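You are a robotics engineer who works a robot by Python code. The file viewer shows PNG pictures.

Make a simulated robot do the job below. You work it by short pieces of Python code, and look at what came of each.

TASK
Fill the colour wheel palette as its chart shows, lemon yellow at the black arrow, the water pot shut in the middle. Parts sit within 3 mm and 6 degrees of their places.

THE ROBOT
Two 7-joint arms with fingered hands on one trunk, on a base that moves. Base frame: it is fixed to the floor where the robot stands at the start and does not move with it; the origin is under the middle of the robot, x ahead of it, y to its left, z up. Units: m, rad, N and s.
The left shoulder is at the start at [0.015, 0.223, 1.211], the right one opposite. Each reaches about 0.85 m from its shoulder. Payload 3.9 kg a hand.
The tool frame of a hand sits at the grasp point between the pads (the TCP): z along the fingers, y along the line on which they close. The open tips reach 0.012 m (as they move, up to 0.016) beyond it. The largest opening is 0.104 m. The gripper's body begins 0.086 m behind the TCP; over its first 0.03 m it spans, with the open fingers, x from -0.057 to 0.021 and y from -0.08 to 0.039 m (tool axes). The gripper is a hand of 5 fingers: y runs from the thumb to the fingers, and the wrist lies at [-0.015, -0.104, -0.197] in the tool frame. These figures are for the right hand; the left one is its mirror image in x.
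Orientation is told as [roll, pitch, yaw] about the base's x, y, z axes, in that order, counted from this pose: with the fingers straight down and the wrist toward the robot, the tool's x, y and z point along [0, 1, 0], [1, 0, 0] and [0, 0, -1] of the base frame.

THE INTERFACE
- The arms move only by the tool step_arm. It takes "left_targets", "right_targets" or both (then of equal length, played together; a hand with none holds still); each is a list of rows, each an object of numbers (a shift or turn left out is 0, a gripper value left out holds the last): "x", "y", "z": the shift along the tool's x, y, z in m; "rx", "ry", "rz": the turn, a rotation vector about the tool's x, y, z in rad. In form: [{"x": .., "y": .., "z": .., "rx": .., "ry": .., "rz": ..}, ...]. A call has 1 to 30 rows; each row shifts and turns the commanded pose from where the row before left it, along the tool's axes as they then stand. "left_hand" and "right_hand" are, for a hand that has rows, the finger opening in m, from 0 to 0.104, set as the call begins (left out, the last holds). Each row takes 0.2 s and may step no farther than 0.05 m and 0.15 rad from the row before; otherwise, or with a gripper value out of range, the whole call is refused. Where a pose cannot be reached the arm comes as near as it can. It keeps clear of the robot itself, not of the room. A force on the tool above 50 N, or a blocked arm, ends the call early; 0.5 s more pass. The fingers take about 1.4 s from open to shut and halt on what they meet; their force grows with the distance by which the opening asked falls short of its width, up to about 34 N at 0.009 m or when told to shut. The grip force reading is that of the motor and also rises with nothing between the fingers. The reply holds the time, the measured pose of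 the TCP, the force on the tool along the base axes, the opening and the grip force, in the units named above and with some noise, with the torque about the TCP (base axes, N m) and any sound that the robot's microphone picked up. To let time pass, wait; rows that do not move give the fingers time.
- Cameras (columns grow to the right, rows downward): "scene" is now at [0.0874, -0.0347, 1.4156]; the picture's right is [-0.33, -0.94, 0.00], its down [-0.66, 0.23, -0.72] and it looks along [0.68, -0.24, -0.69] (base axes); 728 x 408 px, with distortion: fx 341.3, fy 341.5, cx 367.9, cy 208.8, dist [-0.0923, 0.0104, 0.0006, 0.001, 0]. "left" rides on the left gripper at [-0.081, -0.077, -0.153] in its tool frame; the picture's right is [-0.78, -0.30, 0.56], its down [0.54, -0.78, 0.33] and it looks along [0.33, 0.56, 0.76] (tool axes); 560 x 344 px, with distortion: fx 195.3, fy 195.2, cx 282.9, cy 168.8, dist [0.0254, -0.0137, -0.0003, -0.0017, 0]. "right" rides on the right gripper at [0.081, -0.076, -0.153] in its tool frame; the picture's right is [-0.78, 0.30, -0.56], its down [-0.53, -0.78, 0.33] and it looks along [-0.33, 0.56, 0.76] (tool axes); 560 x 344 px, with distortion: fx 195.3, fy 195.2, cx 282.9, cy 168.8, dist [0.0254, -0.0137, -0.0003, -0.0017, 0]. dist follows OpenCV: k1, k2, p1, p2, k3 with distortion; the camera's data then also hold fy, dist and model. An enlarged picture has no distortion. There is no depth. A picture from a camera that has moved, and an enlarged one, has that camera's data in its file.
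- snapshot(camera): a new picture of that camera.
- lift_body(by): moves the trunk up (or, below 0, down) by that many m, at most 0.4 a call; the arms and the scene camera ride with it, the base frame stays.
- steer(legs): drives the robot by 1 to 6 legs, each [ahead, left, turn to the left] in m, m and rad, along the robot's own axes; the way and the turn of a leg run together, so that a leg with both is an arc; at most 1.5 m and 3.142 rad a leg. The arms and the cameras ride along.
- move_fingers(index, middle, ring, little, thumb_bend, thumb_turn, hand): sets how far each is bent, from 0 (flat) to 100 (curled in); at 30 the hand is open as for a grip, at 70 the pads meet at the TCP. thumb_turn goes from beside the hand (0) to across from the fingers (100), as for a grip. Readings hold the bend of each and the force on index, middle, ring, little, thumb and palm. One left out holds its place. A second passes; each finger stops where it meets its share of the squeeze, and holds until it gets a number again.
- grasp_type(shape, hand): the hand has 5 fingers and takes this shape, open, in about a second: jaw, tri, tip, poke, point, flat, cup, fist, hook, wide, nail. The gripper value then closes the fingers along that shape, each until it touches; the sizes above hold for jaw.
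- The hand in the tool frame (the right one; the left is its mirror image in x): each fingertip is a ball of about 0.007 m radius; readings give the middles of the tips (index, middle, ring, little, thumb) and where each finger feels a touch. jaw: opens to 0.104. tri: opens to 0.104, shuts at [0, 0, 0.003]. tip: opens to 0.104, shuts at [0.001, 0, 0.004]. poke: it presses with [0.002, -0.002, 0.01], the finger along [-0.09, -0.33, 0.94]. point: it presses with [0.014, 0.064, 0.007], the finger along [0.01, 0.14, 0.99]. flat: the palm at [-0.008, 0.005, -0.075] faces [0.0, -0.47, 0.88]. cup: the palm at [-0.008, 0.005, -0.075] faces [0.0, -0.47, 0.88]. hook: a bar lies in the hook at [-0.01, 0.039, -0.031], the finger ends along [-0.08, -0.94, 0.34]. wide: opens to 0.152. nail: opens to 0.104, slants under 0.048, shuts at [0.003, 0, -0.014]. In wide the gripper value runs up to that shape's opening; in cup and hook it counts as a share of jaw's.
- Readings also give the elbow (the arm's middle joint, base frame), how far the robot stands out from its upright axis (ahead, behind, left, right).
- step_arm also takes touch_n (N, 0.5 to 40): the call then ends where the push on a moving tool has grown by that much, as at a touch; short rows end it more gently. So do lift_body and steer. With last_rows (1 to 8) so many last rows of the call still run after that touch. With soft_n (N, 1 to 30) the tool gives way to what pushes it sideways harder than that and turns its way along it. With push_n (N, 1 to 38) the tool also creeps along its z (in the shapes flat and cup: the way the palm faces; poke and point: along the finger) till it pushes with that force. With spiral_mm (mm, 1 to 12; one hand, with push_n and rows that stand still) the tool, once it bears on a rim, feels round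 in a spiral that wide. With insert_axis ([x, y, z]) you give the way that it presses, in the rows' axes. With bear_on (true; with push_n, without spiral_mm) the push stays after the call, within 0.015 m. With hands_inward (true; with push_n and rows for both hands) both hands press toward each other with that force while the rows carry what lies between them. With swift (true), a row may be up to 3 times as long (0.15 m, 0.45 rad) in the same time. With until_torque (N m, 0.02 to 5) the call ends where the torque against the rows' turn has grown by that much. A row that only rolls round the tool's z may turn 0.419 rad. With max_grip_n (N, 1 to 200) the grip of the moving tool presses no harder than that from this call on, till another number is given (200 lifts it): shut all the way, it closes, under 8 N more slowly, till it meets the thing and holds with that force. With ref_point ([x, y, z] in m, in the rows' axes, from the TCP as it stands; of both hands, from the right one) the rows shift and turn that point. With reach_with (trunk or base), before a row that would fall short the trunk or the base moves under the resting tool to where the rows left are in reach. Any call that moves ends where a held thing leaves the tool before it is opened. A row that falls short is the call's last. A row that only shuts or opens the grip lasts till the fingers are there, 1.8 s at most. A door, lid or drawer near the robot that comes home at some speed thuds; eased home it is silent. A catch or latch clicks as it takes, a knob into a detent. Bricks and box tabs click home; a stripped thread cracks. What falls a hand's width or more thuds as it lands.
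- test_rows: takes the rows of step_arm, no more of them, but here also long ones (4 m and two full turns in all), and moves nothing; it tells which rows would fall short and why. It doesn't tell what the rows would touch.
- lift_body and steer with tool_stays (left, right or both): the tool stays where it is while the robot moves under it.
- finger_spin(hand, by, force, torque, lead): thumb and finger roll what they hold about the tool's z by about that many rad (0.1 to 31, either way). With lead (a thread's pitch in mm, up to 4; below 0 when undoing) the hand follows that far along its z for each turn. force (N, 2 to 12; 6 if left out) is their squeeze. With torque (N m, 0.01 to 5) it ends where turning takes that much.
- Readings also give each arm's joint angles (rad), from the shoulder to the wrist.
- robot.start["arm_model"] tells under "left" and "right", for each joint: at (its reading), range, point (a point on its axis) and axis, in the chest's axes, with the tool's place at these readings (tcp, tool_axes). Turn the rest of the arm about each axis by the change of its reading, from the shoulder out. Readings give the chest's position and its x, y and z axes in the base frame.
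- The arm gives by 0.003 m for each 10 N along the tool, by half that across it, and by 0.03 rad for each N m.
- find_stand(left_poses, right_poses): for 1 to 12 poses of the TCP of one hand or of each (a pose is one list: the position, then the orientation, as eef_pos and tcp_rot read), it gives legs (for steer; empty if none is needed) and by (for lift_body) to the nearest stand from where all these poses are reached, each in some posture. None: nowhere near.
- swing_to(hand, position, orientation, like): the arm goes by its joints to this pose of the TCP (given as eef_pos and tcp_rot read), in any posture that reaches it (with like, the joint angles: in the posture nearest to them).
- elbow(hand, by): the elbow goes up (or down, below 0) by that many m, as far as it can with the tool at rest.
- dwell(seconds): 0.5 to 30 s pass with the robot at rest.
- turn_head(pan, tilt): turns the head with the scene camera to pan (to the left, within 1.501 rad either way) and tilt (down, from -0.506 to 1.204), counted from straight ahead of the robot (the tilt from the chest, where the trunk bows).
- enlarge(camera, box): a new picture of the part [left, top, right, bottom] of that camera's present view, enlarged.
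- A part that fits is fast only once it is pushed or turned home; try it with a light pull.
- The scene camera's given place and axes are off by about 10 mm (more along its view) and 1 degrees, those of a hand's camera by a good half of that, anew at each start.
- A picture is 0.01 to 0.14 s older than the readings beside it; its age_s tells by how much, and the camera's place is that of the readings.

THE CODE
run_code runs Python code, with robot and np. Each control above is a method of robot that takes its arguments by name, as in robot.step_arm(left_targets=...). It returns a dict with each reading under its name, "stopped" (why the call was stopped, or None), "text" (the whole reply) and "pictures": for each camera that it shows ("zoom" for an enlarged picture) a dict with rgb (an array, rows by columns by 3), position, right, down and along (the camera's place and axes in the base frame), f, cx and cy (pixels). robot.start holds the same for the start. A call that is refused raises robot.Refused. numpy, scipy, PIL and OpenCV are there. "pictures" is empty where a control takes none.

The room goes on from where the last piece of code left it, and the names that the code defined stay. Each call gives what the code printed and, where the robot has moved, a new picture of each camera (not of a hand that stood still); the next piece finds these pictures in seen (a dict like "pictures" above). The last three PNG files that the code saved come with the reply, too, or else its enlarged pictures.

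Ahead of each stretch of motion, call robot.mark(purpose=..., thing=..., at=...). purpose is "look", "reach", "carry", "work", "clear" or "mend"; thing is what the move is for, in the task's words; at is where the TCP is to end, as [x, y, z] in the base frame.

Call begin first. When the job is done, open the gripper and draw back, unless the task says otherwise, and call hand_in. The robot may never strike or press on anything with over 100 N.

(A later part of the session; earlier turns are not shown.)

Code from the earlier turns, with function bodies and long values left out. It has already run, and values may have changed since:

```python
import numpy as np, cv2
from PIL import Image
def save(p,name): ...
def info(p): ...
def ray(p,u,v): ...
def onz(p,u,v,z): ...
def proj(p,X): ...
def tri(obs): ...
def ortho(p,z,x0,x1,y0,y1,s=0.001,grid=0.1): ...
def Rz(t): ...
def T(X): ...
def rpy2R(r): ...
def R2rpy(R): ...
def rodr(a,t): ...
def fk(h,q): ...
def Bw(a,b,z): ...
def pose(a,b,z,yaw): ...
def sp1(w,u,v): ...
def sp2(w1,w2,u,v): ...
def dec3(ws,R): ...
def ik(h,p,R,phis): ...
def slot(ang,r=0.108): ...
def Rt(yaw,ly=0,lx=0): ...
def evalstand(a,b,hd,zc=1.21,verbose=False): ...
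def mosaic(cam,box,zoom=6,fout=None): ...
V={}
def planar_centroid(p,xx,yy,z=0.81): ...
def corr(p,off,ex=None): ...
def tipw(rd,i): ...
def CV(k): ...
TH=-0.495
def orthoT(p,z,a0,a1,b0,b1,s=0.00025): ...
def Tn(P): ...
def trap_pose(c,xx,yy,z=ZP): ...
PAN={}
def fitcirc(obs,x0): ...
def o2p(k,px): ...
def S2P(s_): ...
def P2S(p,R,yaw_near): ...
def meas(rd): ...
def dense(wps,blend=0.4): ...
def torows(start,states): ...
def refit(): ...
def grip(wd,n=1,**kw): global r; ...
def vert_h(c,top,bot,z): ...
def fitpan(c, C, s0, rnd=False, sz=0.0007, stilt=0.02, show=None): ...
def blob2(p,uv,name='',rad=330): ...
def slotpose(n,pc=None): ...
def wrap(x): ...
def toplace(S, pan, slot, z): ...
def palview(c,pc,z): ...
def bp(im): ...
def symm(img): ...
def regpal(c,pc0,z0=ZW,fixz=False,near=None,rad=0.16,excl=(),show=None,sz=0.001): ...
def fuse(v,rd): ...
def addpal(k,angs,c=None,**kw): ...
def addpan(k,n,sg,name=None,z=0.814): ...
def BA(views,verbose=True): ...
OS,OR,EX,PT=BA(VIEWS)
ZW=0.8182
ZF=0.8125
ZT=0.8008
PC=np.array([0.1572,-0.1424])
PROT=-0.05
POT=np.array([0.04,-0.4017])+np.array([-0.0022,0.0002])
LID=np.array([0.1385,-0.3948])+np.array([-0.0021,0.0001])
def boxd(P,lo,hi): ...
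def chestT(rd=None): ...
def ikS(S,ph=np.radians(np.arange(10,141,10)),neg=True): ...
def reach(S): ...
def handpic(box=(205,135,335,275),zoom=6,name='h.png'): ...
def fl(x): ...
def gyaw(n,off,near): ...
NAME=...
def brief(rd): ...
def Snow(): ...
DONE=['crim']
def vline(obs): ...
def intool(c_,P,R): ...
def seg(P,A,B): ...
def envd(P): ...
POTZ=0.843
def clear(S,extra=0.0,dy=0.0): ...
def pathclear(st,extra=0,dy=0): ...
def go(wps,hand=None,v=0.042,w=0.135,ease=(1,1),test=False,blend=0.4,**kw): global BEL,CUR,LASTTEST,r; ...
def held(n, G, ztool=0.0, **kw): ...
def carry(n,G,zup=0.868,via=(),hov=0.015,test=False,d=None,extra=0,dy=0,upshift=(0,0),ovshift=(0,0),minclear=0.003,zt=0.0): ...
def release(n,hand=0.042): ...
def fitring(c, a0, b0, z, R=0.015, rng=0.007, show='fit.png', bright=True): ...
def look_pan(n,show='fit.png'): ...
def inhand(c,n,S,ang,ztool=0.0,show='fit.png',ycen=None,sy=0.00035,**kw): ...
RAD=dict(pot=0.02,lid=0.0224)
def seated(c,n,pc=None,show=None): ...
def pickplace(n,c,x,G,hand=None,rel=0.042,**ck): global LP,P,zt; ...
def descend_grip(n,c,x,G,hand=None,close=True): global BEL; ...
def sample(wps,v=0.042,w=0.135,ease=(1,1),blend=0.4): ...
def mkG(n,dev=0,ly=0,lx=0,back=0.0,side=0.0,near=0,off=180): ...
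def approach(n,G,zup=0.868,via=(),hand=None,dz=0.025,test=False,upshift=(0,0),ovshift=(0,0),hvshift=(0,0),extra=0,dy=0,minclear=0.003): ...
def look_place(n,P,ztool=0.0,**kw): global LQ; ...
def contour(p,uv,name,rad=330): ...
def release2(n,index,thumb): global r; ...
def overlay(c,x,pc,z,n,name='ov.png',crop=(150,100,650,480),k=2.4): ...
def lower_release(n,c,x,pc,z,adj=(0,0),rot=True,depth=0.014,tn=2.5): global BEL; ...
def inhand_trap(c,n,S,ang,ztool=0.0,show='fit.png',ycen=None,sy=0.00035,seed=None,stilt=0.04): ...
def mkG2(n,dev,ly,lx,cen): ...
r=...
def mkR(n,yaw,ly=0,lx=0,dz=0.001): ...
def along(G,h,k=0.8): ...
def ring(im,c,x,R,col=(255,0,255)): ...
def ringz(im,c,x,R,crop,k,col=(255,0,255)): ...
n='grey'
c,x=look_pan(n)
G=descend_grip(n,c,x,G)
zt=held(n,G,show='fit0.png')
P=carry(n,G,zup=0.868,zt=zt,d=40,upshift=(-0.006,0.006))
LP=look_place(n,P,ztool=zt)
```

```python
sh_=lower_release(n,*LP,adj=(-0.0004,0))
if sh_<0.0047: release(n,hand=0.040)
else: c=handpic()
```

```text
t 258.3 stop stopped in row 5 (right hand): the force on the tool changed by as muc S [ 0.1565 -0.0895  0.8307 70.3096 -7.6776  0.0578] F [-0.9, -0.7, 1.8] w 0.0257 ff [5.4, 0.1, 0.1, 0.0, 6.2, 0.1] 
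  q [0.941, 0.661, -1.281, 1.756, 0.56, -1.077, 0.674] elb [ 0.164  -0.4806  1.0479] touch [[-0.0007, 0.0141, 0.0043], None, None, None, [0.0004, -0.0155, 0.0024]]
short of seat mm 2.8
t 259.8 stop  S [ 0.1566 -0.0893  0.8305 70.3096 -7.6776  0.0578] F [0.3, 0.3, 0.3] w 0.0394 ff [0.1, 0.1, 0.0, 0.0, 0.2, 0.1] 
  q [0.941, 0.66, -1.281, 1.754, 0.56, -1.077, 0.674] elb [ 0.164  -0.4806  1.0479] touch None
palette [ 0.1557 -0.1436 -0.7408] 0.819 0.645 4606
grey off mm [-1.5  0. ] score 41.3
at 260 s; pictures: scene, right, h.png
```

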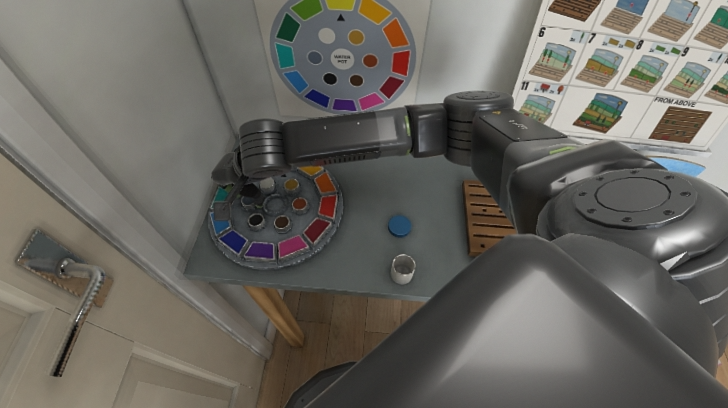

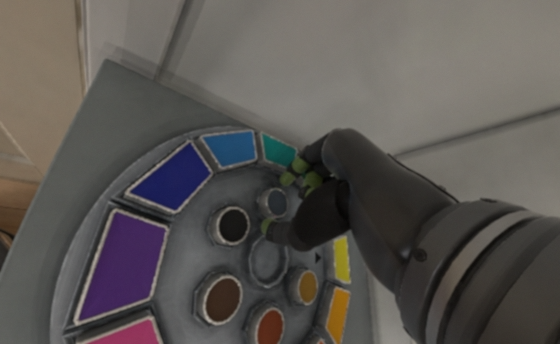

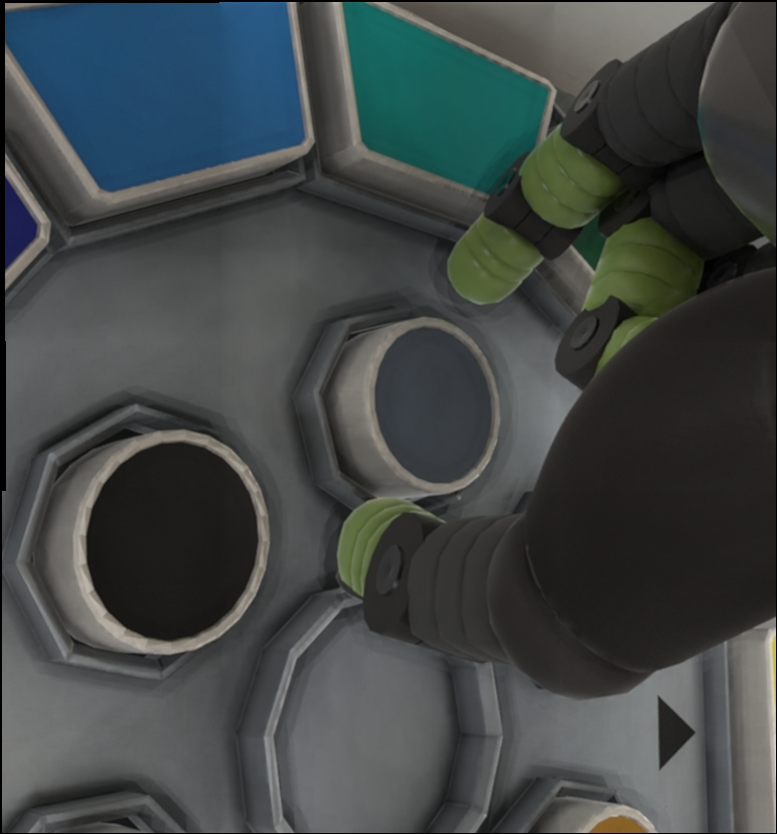

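```python
cs=corr(mosaic('scene',[360,205,450,295],6),OS);V['potS']=cs
im=cv2.resize(np.clip(cs['rgb']*1.4,0,255).astype(np.uint8),None,fx=2,fy=2,interpolation=cv2.INTER_CUBIC)
ringz(im,cs,np.r_[POT[:2],0.842],0.020,(0,0),2);ringz(im,cs,np.r_[POT[:2],ZT],0.020,(0,0),2,(255,255,0));ringz(im,cs,np.r_[LID[:2],0.810],0.0224,(0,0),2);ringz(im,cs,np.r_[LID[:2],ZT],0.0224,(0,0),2,(255,255,0))
Image.fromarray(im).save('s.png');print(im.shape,POT,POTZ,LID,RAD,NAME)
```

```text
(1080, 1460, 3) [ 0.0378 -0.4015] 0.843 [ 0.1364 -0.3947] {'pot': 0.02, 'lid': 0.0224} {'yellow': 'lemon yellow pan', 'amber': 'amber pan', 'orange': 'orange pan', 'red': 'red pan', 'crim': 'crimson pan', 'pink': 'magenta pan', 'purple': 'violet pan', 'blue': 'dark blue pan', 'lblue': 'light blue pan', 'teal': 'turquoise pan', 'dgreen': 'dark green pan', 'lgreen': 'light green pan', 'white': 'white round pan', 'ochre': 'ochre round pan', 'sienna': 'sienna round pan', 'umber': 'umber round pan', 'black': 'black round pan', 'grey': 'grey round pan', 'pot': 'water pot', 'lid': 'lid of the water pot'}
at 260 s; pictures: s.png
```

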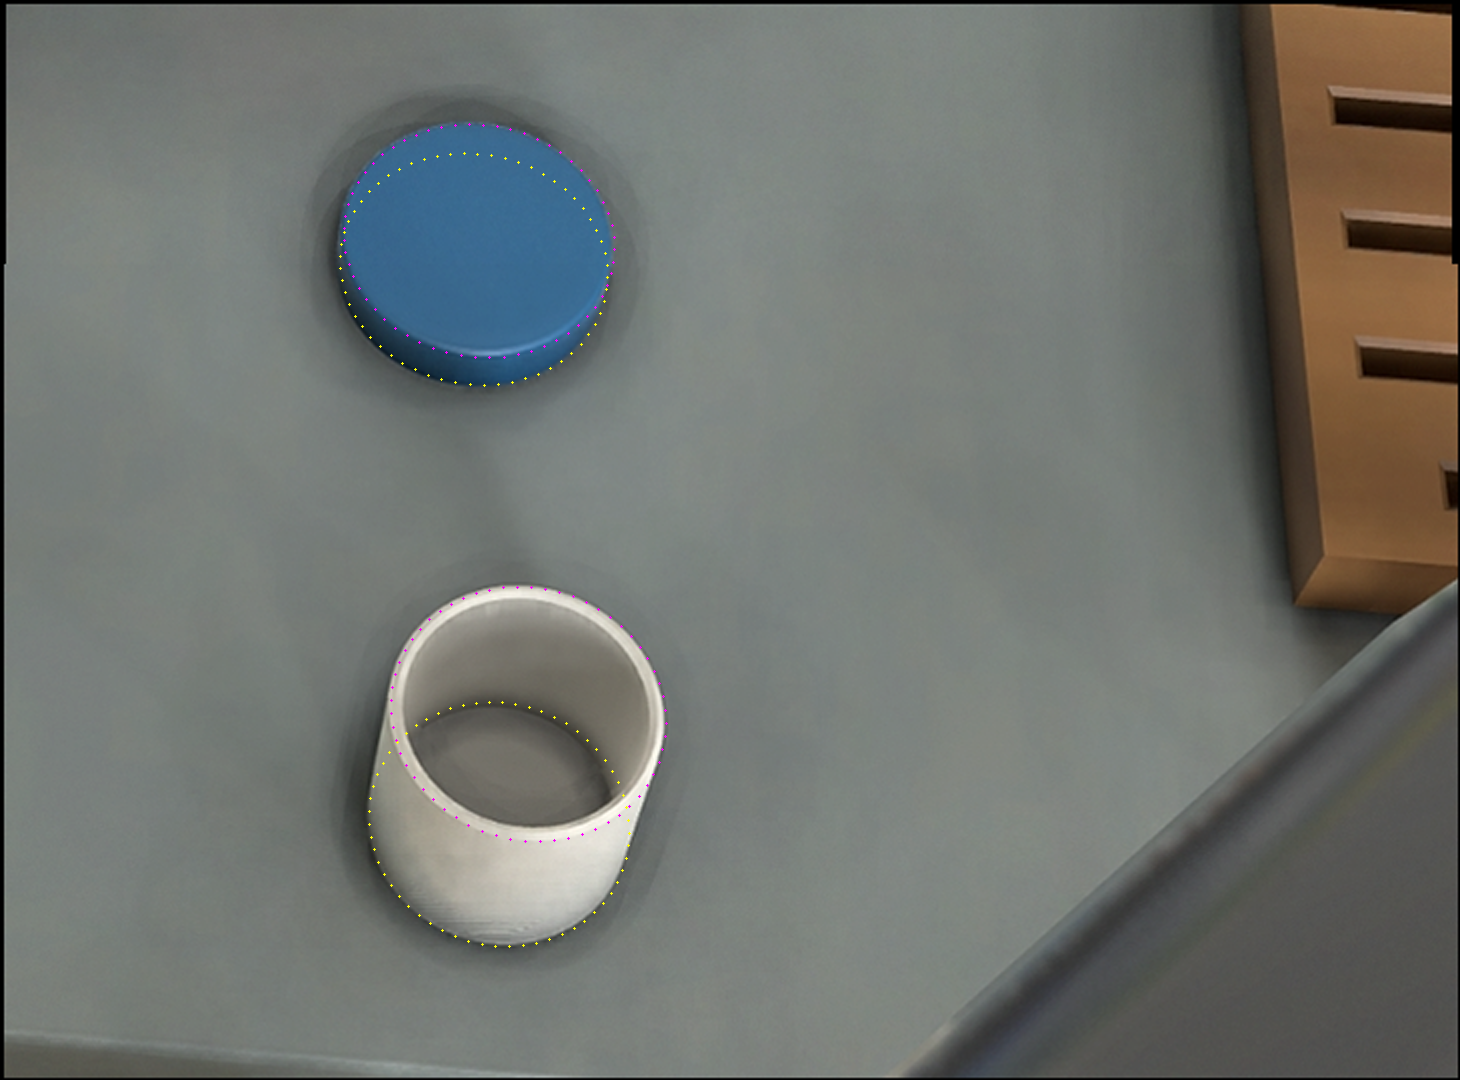

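```python
n='pot';PAN['pot']=np.r_[POT[:2],0.0];PAN['lid']=np.r_[LID[:2],0.0]
G=np.r_[POT[:2],0.8375,75,0,0]
S=Snow();up=S.copy();up[2]=0.872;ov=G.copy();ov[2]=0.878;hv=G.copy();hv[2]=0.866
st=go([up,ov,hv],test=True);print(pathclear(st,0.01),reach(G),reach(np.r_[PC,0.849,75,0,0]),clear(np.r_[PC,0.849,75,0,0]))
```

```text
12 right hand would fall short: row 9, 10, 11 (row 9: joint 4 at its end (1 is at the shoulder); short by 0.03 m and 0.017 rad; the last pose is in reach with the trunk moved by 0.05 m; with reach_with the robot looks for a place from which the rows are in reach)
right fingertips at the last pose, as now bent (base frame): [[0.566, -0.357, 0.862], [0.551, -0.385, 0.914], [0.561, -0.399, 0.922], [0.568, -0.407, 0.929], [0.529, -0.397, 0.863]]
(0.0192, 'ttip/pot') -1 0.6327248976015045 (0.1187, 'pip/left')
at 260 s; pictures: scene
```

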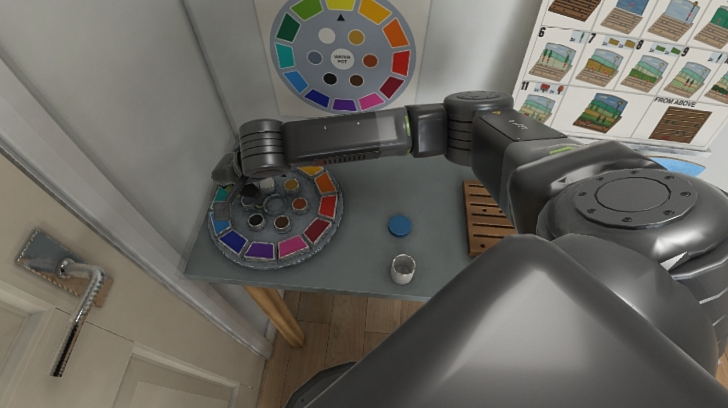

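```python
for ly in (0,10):
  for yaw in (75,90,105,120,135,150,165,180):
    G=np.r_[POT[:2],0.8375,yaw,ly,0];H=G.copy();H[2]=0.885;P=np.r_[PC,0.849,yaw,ly,0];L=np.r_[LID[:2],0.813,yaw,ly,0]
    print(ly,yaw,'pot',round(reach(G),2),round(reach(H),2),clear(H),'ring',round(reach(P),2),clear(P),'lid',round(reach(L),2),clear(L))
```

```text
0 75 pot -1 -1 (0.0319, 'ttip/pot') ring 0.63 (0.1187, 'pip/left') lid 0.29 (0.0628, 'tmcp/pot')
0 90 pot 0.05 -1 (0.0319, 'ttip/pot') ring 0.71 (0.1184, 'pip/left') lid 0.38 (0.0721, 'tip2/pot')
0 105 pot 0.12 0.02 (0.0319, 'ttip/pot') ring 0.81 (0.1208, 'pip/left') lid 0.46 (0.0653, 'pip/pot')
0 120 pot 0.18 0.09 (0.0319, 'ttip/pot') ring 0.93 (0.1038, 'wrist/back') lid 0.54 (0.055, 'pip/pot')
0 135 pot 0.24 0.16 (0.0319, 'ttip/pot') ring 0.93 (0.0847, 'wrist/back') lid 0.61 (0.0451, 'pip/pot')
0 150 pot 0.3 0.21 (0.0319, 'ttip/pot') ring 0.84 (0.0712, 'wrist/back') lid 0.68 (0.0366, 'pip/pot')
0 165 pot 0.34 0.26 (0.0319, 'ttip/pot') ring 0.67 (0.0645, 'wrist/back') lid 0.72 (0.031, 'pip/pot')
0 180 pot 0.37 0.29 (0.0319, 'ttip/pot') ring 0.59 (0.0648, 'wrist/back') lid 0.65 (0.0293, 'pip/pot')
10 75 pot 0.08 -1 (0.032, 'ttip/pot') ring 0.71 (0.1202, 'pip/left') lid 0.41 (0.0645, 'ttip/pot')
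10 90 pot 0.15 0.05 (0.032, 'ttip/pot') ring 0.83 (0.1184, 'pip/left') lid 0.5 (0.0569, 'wrist/shelf')
10 105 pot 0.22 0.13 (0.032, 'ttip/pot') ring 0.96 (0.0946, 'wrist/back') lid 0.58 (0.0469, 'wrist/shelf')
10 120 pot 0.29 0.2 (0.032, 'ttip/pot') ring 0.93 (0.0744, 'wrist/back') lid 0.66 (0.0519, 'wrist/shelf')
10 135 pot 0.34 0.26 (0.032, 'ttip/pot') ring 0.81 (0.0606, 'wrist/back') lid 0.73 (0.0505, 'pip/pot')
10 150 pot 0.39 0.3 (0.032, 'ttip/pot') ring 0.67 (0.0542, 'wrist/back') lid 0.77 (0.0412, 'pip/pot')
10 165 pot 0.42 0.33 (0.032, 'ttip/pot') ring 0.57 (0.0557, 'wrist/back') lid 0.65 (0.0338, 'pip/pot')
10 180 pot 0.43 0.35 (0.032, 'ttip/pot') ring 0.48 (0.0634, 'wrist/left') lid 0.61 (0.0299, 'pip/pot')
at 260 s; pictures: none, as the robot has not moved
```

```python
G=np.r_[POT[:2],0.8375,125,0,0]
S=Snow();up=S.copy();up[2]=0.870;ov=G.copy();ov[2]=0.876;hv=G.copy();hv[2]=0.865
st=go([up,ov,hv],test=True);pcl=pathclear(st,0.01);print(pcl)
assert LASTTEST.startswith('every') and pcl[0]>0.008
robot.mark(purpose='reach',thing='water pot',at=fl(Bw(*G[:3])))
go([up,ov,hv],hand=0.054)
c=handpic((190,120,340,285),6,name=None);x,q=fitring(c,*POT[:2],0.842,R=0.020);print(x,q,T(c['tcp']))
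```

```text
12 every row is in reach
(0.0185, 'ttip/pot')
t 262.8 stop  S [  0.036   -0.4017   0.864  124.9048  -0.      -0.1146] F [0.3, -0.9, -0.1] w 0.052 ff [0.0, 0.1, 0.0, 0.0, 0.0, 0.1] 
  q [0.742, 1.656, -1.408, 2.375, 1.693, -0.583, -0.979] elb [ 0.1058 -0.7381  1.2183] touch None
[ 0.0377 -0.4022  0.842   0.      0.      0.      0.    ] 49.51724890506629 [ 0.0369 -0.402   0.8645]
at 263 s; pictures: scene, right, fit.png
```

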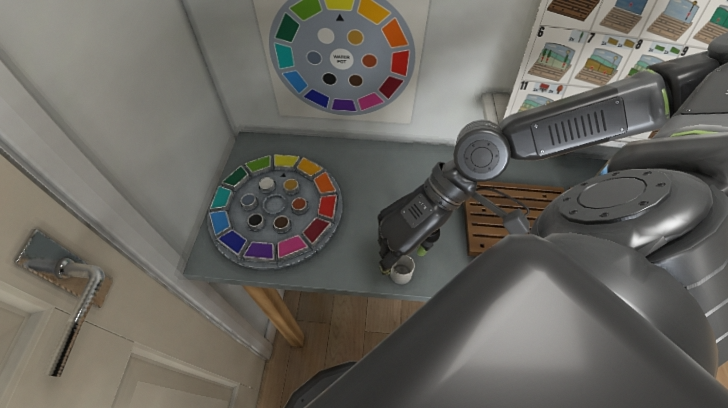

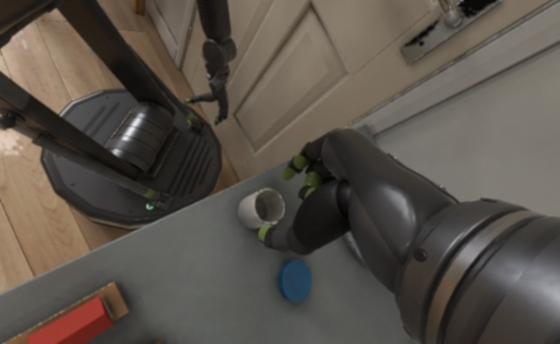

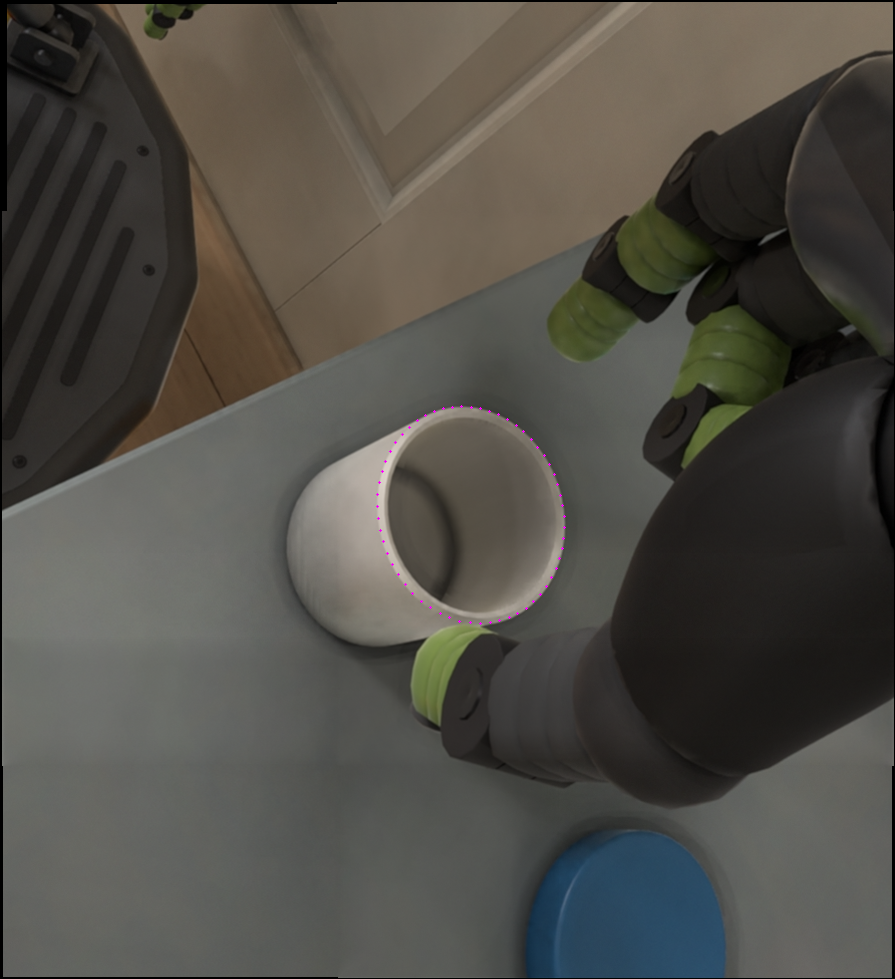

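```python
V['potH']=c
k=3;crop=(250,370,620,690)
im=cv2.resize(np.clip(c['rgb'][crop[1]:crop[3],crop[0]:crop[2]]*1.3,0,255).astype(np.uint8),None,fx=k,fy=k,interpolation=cv2.INTER_CUBIC)
ringz(im,c,x[:3],0.020,crop,k);ringz(im,c,np.r_[x[:2],ZT],0.020,crop,k,(255,255,0));ringz(im,c,x[:3],0.018,crop,k,(0,255,255))
Image.fromarray(im).save('h.png')
V['lid3']=handpic((260,245,330,315),6,name=None)
cs=corr(mosaic('scene',[200,140,350,270],6),OS);save(cs,'s.png')
for m_ in DONE:
    try: seated(cs,m_)
    except Exception as e: print(m_,'err',e)
```

```text
crim radial/tang mm [-0.  -0.1] deg 0.0 z 0.8265 tilt [ 0.014 -0.001] edge 0.25 rms 0.08 344
red radial/tang mm [-0.5  0.2] deg -0.0 z 0.8265 tilt [0.005 0.   ] edge 0.23 rms 0.09 380
lblue radial/tang mm [ 0.7 -0.1] deg 0.2 z 0.8265 tilt [-0.001 -0.001] edge 0.25 rms 0.08 384
teal radial/tang mm [ 0.8 -0. ] deg 0.0 z 0.8265 tilt [-0.005 -0.002] edge 0.16 rms 0.09 369
white off mm [0.1 0.4] score 47.7
blue radial/tang mm [ 0.3 -0.9] deg 0.1 z 0.8265 tilt [-0.     0.001] edge 0.24 rms 0.07 361
dgreen radial/tang mm [ 1.1 -0.5] deg -0.5 z 0.8265 tilt [-0.009  0.01 ] edge 0.24 rms 0.09 309
black off mm [ 0.  -0.1] score 49.5
ochre off mm [0.5 0.9] score 44.1
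purple radial/tang mm [-0.3  0.2] deg 0.3 z 0.8265 tilt [-0.009 -0.005] edge 0.23 rms 0.08 445
pink radial/tang mm [-0.5  0.3] deg -0.1 z 0.8266 tilt [-0.003 -0.012] edge 0.35 rms 0.08 422
orange radial/tang mm [-0.3  0.5] deg 0.1 z 0.8265 tilt [ 0.002 -0.003] edge 0.29 rms 0.09 328
umber off mm [-0.3  0.4] score 50.5
yellow radial/tang mm [0.3 0.3] deg 0.5 z 0.8266 tilt [0.01  0.009] edge 0.31 rms 0.11 350
amber radial/tang mm [0.5 1.2] deg -0.4 z 0.8265 tilt [ 0.005 -0.001] edge 0.26 rms 0.1 308
sienna off mm [-0.3  0.5] score 47.9
lgreen radial/tang mm [0.5 0.4] deg 0.2 z 0.8266 tilt [-0.001  0.017] edge 0.39 rms 0.11 343
grey off mm [0.2 0.6] score 46.6
at 263 s; pictures: h.png, s.png
```

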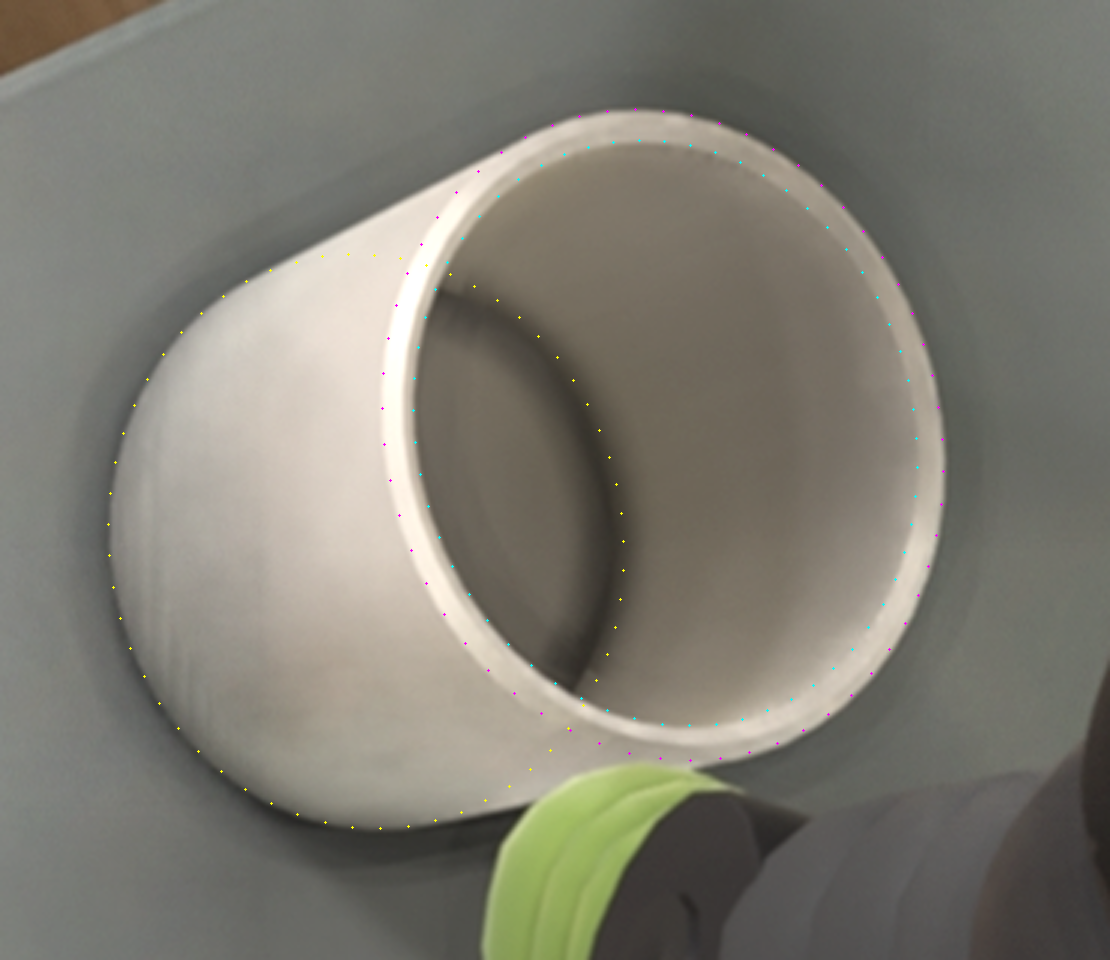

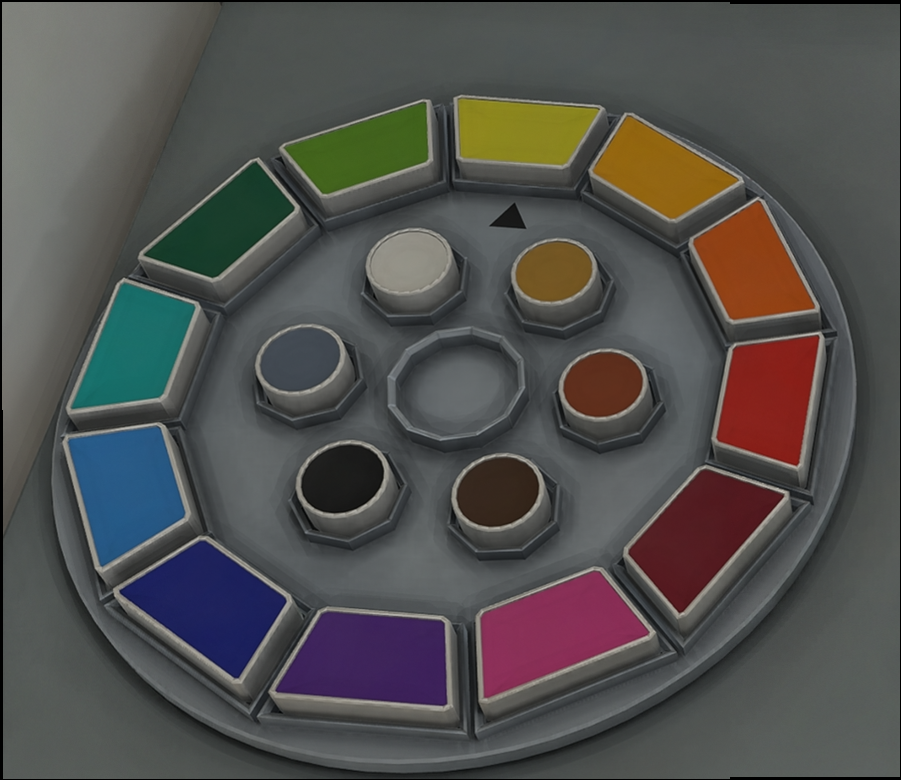

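```python
G=descend_grip('pot',c,x,G)
c=handpic((190,120,340,285),6,name=None)
t=T(c['tcp']);xx,q=fitring(c,t[0],t[1],0.842+t[2]-G[2],R=0.020);print(xx,q,t,'in tool',((Rz(-TH)@c['R']).T@(xx[:3]-t)*1e3).round(1),r['right_fingertips'])
```

```text
t 264.7 stop  S [  0.0373  -0.4022   0.8369 124.7902  -0.      -0.1146] F [0.3, -0.1, 0.6] w 0.052 ff [0.0, 0.0, 0.0, 0.0, 0.0, 0.0] 
  q [0.698, 1.6, -1.443, 2.316, 1.648, -0.532, -0.995] elb [ 0.1165 -0.7304  1.2007] touch None
t 266.2 stop  S [  0.0372  -0.4025   0.8372 124.7902  -0.      -0.1146] F [-0.7, -0.3, 0.5] w 0.0336 ff [5.5, 0.1, 0.0, 0.0, 5.2, 0.0] 
  q [0.698, 1.602, -1.443, 2.318, 1.648, -0.532, -0.995] elb [ 0.1142 -0.7297  1.2018] touch [[-0.0003, 0.0199, 0.0044], None, None, None, [-0.0002, -0.0191, 0.003]]
[ 0.0376 -0.4019  0.8405  0.      0.      0.      0.    ] 33.01493696732955 [ 0.0384 -0.4027  0.836 ] in tool [ 0.2  1.1 -4.5] [[0.0, 0.0247, 0.0038], [-0.0077, -0.0041, -0.0527], [-0.0245, -0.0064, -0.0596], [-0.0349, -0.0086, -0.0667], [0.0003, -0.025, 0.003]]
at 266 s; pictures: scene, right, fit.png
```

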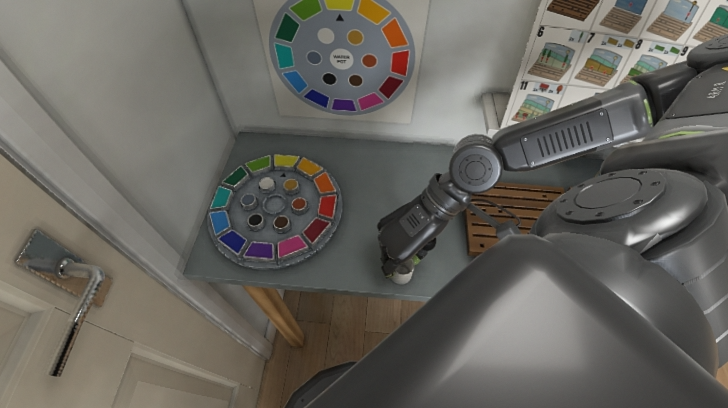

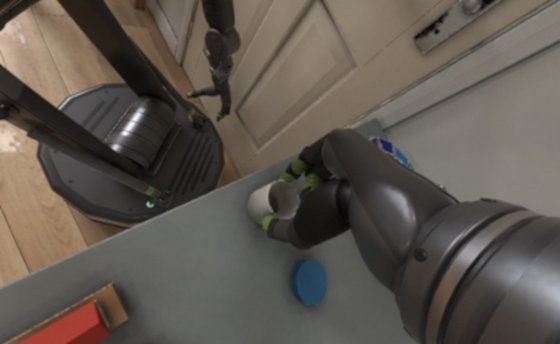

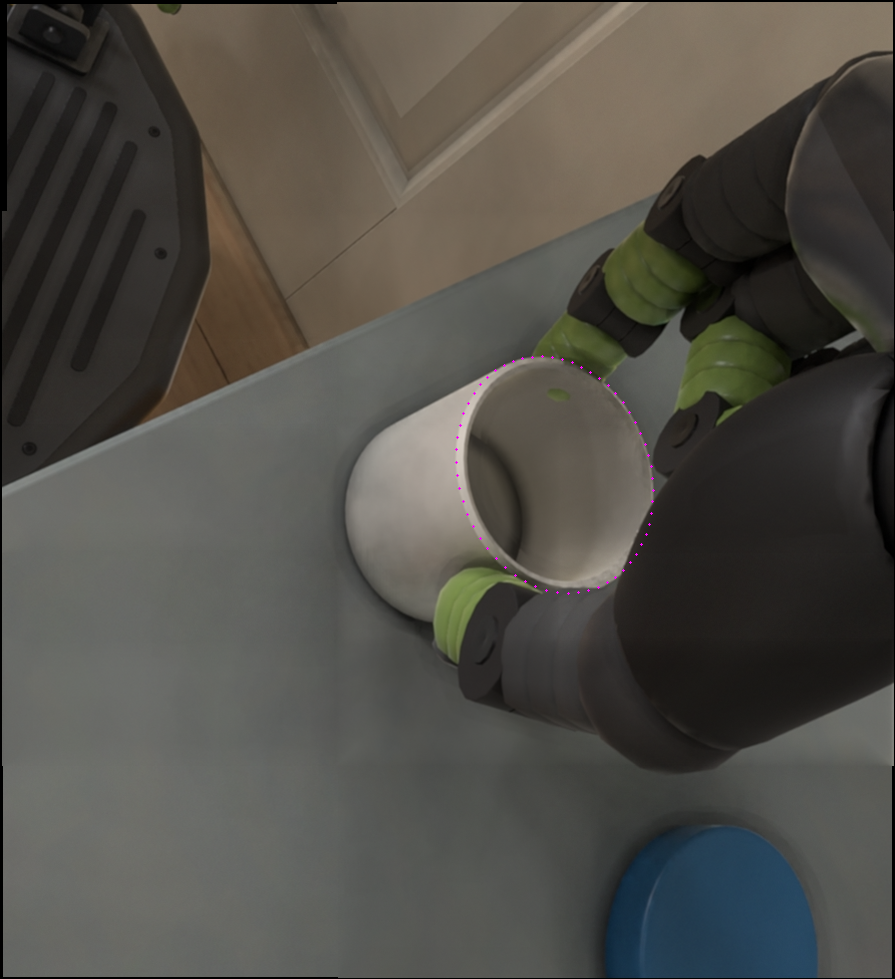

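```python
V['potG']=c
POT0=POT.copy();POTZ=0.0   # pot now rides with the hand
P=np.r_[PC,G[2]+ZF-ZT,125,0,0]
up=G.copy();up[2]=0.882;up[:2]+=(0.004,0.004);ov=P.copy();ov[2]=0.888;hv=P.copy();hv[2]+=0.014
st=go([up,ov,hv],v=0.035,test=True);print(pathclear(st))
print(np.array([s_[:3] for s_ in st]).round(4))
assert LASTTEST.startswith('every')
robot.mark(purpose='carry',thing='water pot',at=fl(Bw(*P[:3])))
go([up,ov,hv],v=0.035)
c=handpic((190,120,340,285),6,name=None);cw=handpic((100,0,420,344),3,name=None)
pc,z,q,N=regpal(cw,np.r_[PC,PROT],z0=ZW,excl=DONE+['pot']);print('palette',pc,z,q,N)
t=T(c['tcp']);x,q=fitring(c,t[0],t[1],t[2]+0.0045,R=0.020);print(x,q,t,'in tool',((Rz(-TH)@c['R']).T@(x[:3]-t)*1e3).round(1))
```

```text
12 every row is in reach
(0.0969, 'wrist/back')
[[ 0.0387 -0.4006  0.8477]
 [ 0.0409 -0.3981  0.8698]
 [ 0.0533 -0.3721  0.8826]
 [ 0.0674 -0.3408  0.8833]
 [ 0.0816 -0.3095  0.8841]
 [ 0.0958 -0.2782  0.8848]
 [ 0.1099 -0.2469  0.8855]
 [ 0.1241 -0.2156  0.8863]
 [ 0.1382 -0.1843  0.887 ]
 [ 0.1524 -0.153   0.8877]
 [ 0.1572 -0.1424  0.8735]
 [ 0.1572 -0.1424  0.8632]]
t 269.0 stop  S [  0.156   -0.1414   0.8629 125.3632  -0.0573   0.0573] F [0.8, -0.2, -0.1] w 0.035 ff [5.9, 0.0, 0.0, 0.0, 5.8, 0.0] 
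  q [1.091, 0.82, -1.304, 1.569, 1.707, -0.993, -0.855] elb [ 0.1891 -0.5137  1.1013] touch [[0.0007, 0.0199, 0.0049], None, None, None, [0.0015, -0.02, 0.003]]
palette [ 0.1561 -0.143  -0.1443] 0.8185369814955631 0.437 1426
[ 0.1557 -0.1413  0.8669  0.      0.      0.      0.    ] 37.955337062026516 [ 0.1562 -0.1414  0.8624] in tool [ 0.4  0.4 -4.5]
at 269 s; pictures: scene, right, fit.png
```

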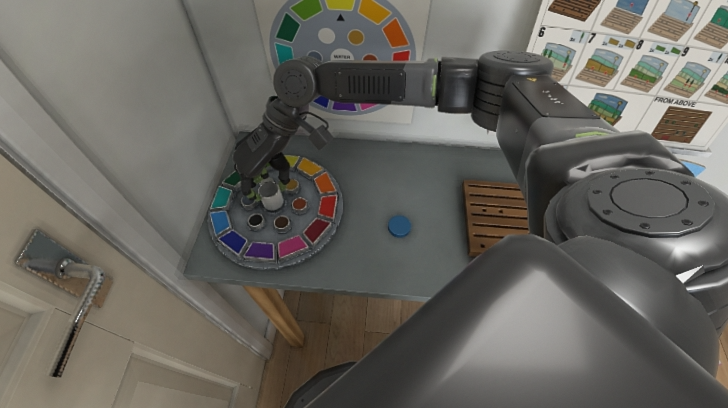

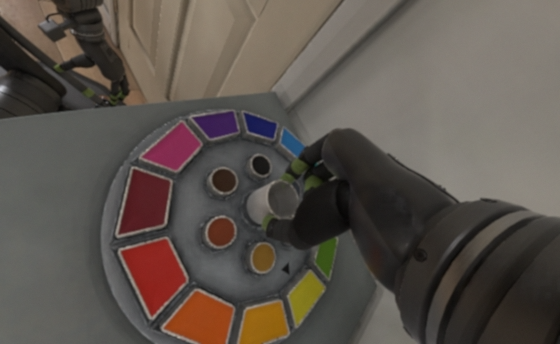

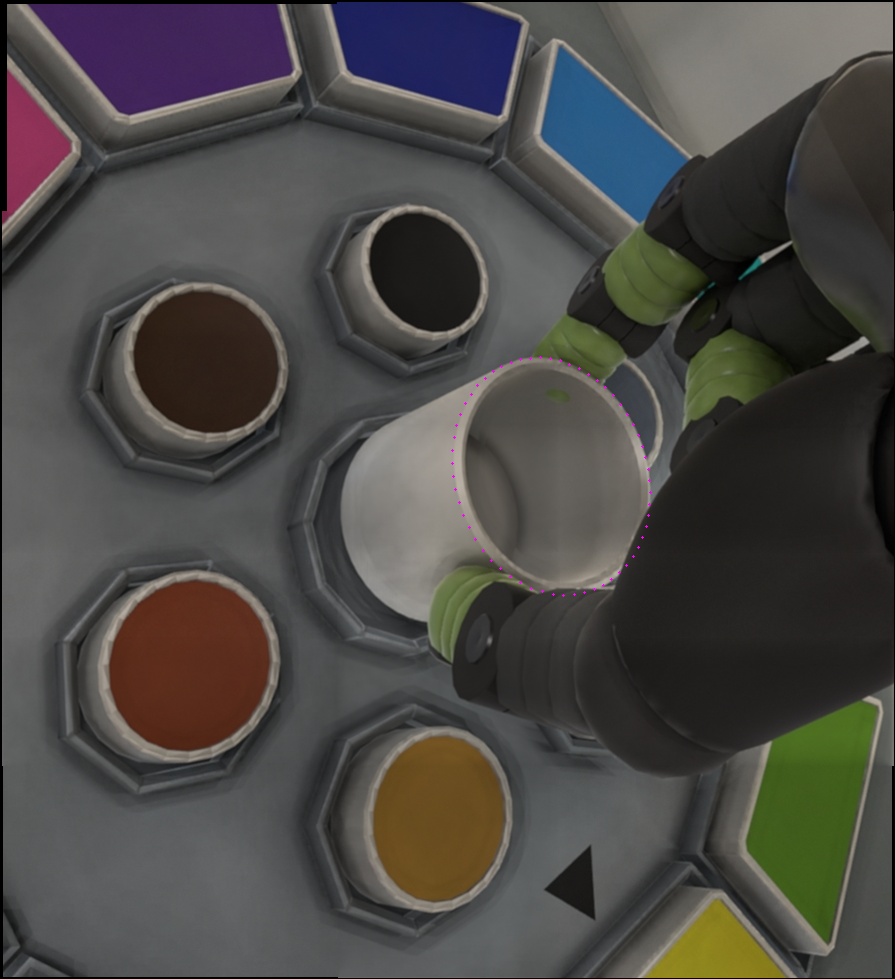

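```python
for m_ in ['black','umber','sienna','ochre']:
    xx,q=fitring(c,*slotpose(m_,pc)[:2],ZF+0.014+z-ZW,show=None,rng=0.003);print(m_,((xx[:2]-slotpose(m_,pc)[:2])*1e3).round(1),round(q,1))
for m_ in ['purple','pink','crim','red','orange','amber','blue']:
    try: seated(cw,m_,pc)
    except Exception as e: print(m_,e)
k=3;crop=(260,340,680,690)
im=cv2.resize(np.clip(c['rgb'][crop[1]:crop[3],crop[0]:crop[2]]*1.4,0,255).astype(np.uint8),None,fx=k,fy=k,interpolation=cv2.INTER_CUBIC)
ringz(im,c,x[:3],0.020,crop,k);ringz(im,c,np.r_[x[:2],x[2]-0.0412],0.020,crop,k,(255,255,0));ringz(im,c,np.r_[pc[:2],z],0.021,crop,k,(255,0,0));ringz(im,c,np.r_[pc[:2],z],0.0235,crop,k,(255,0,0))
Image.fromarray(im).save('h.png')
cs=corr(mosaic('scene',[215,170,335,238],6),OS);V['potS2']=cs
uv=proj(cs,Bw(*PC,0.835))[0].astype(int);crop=(uv[0]-130,uv[1]-130,uv[0]+130,uv[1]+140);k=4
im=cv2.resize(np.clip(cs['rgb'][crop[1]:crop[3],crop[0]:crop[2]]*1.4,0,255).astype(np.uint8),None,fx=k,fy=k,interpolation=cv2.INTER_CUBIC)
sh=np.r_[PC-pc[:2],ZW-z]
ringz(im,cs,x[:3]+sh,0.020,crop,k);ringz(im,cs,np.r_[x[:2],x[2]-0.0412]+sh,0.020,crop,k,(255,255,0));ringz(im,cs,np.r_[PC,ZW],0.021,crop,k,(255,0,0));ringz(im,cs,np.r_[PC,ZW],0.0235,crop,k,(255,0,0))
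Image.fromarray(im).save('s.png')
```

```text
black [-0.3 -0.8] 47.6
umber [-0.6 -0.2] 49.4
sienna [-0.4 -0.2] 51.3
ochre [0.1 0.3] 51.0
purple radial/tang mm [0.2 0.7] deg 0.1 z 0.8266 tilt [-0.002  0.003] edge 0.1 rms 0.1 326
pink radial/tang mm [0.2 0.5] deg -0.1 z 0.8266 tilt [-0.006 -0.002] edge 0.3 rms 0.07 366
crim radial/tang mm [ 0.6 -0. ] deg 0.2 z 0.8266 tilt [-0.022  0.012] edge 0.24 rms 0.06 557
red radial/tang mm [-0.  -0.1] deg 0.1 z 0.8267 tilt [ 0.024 -0.004] edge 0.27 rms 0.05 559
orange radial/tang mm [ 0.  -0.1] deg 0.3 z 0.8266 tilt [ 0.006 -0.004] edge 0.27 rms 0.06 440
amber radial/tang mm [0.4 0.5] deg -0.4 z 0.8266 tilt [-0.001 -0.001] edge 0.27 rms 0.08 373
blue radial/tang mm [ 0.6 -0.2] deg -0.0 z 0.8265 tilt [-0.004  0.006] edge -0.03 rms 0.14 271
at 269 s; pictures: h.png, s.png
```

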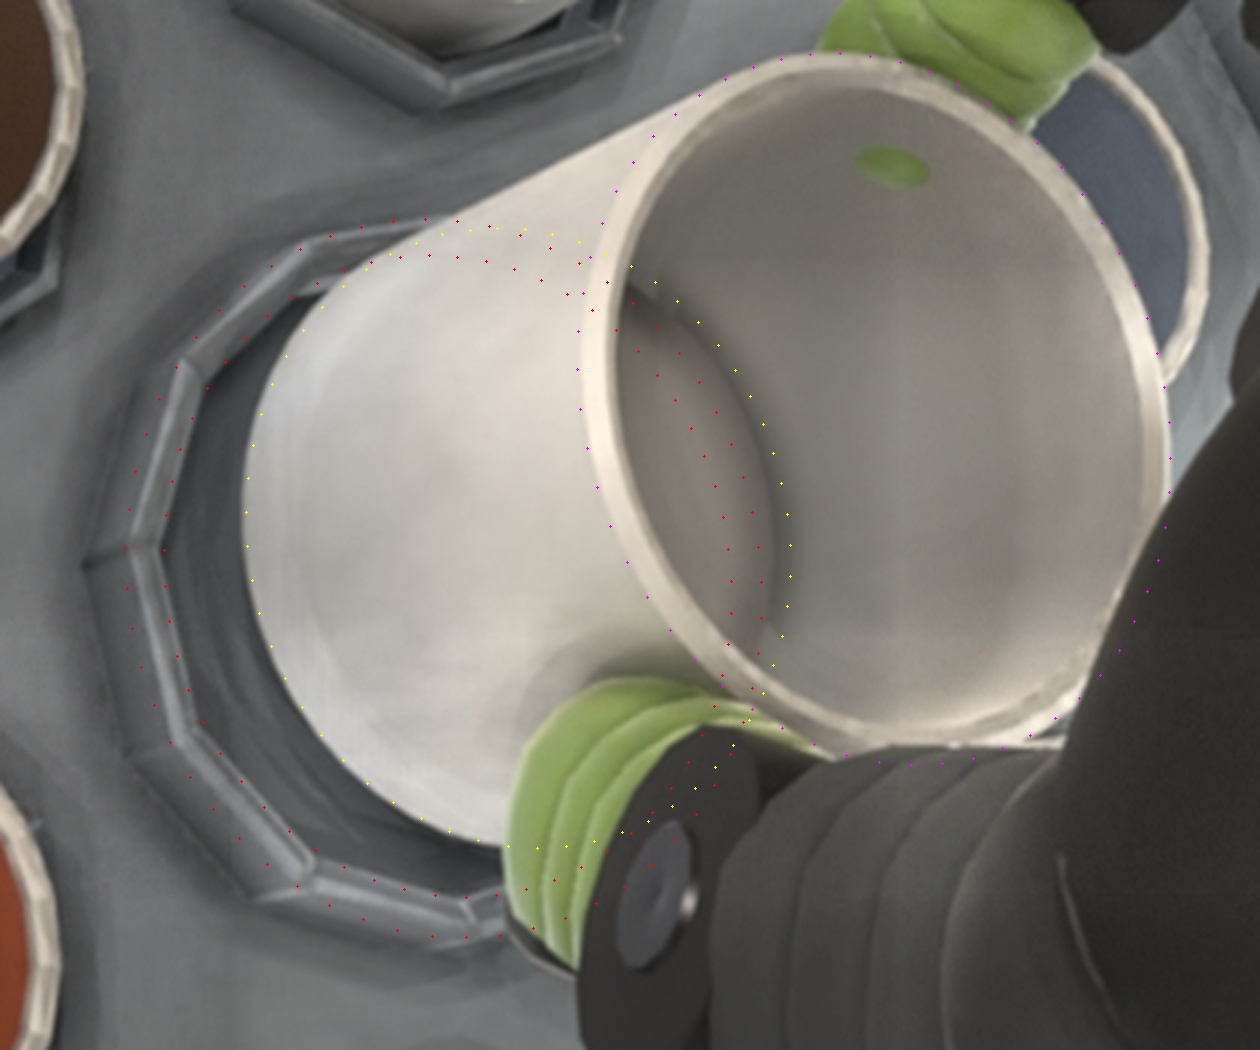

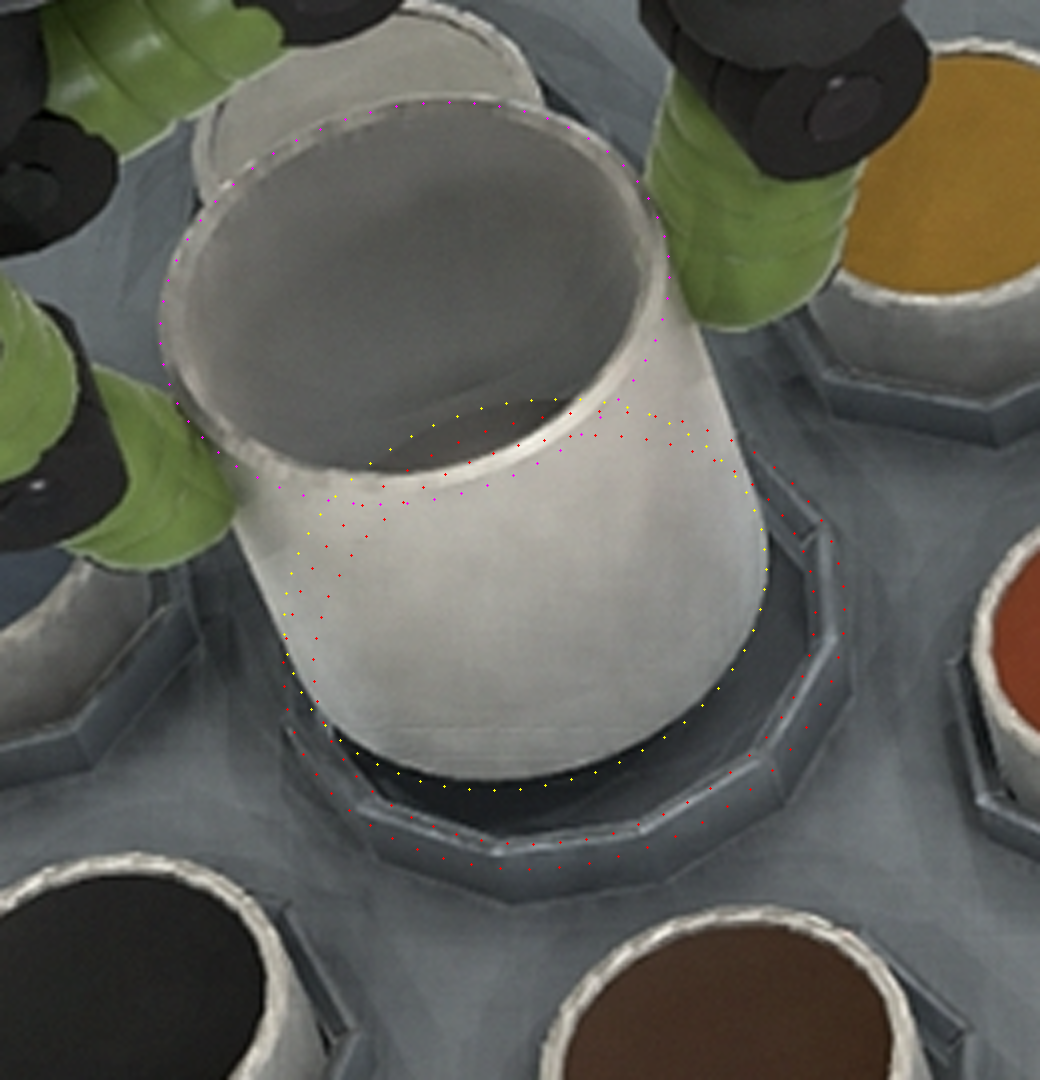

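```python
sh_=lower_release('pot',c,x,pc,z,depth=0.0412,tn=2.0)
c=handpic((190,120,340,285),6,name='h.png')
```

```text
t 270.4 stop  S [  0.1573  -0.1442   0.8519 125.3633  -0.1719   0.0573] F [1.0, 0.3, 0.8] w 0.0353 ff [5.8, 0.1, 0.0, 0.1, 5.3, 0.0] 
  q [1.068, 0.819, -1.304, 1.557, 1.703, -0.977, -0.874] elb [ 0.1852 -0.5167  1.0952] touch [[0.0016, 0.0196, 0.0031], None, None, None, [0.0014, -0.0196, 0.0028]]
short of seat mm 1.9
at 270 s; pictures: scene, right, h.png
```

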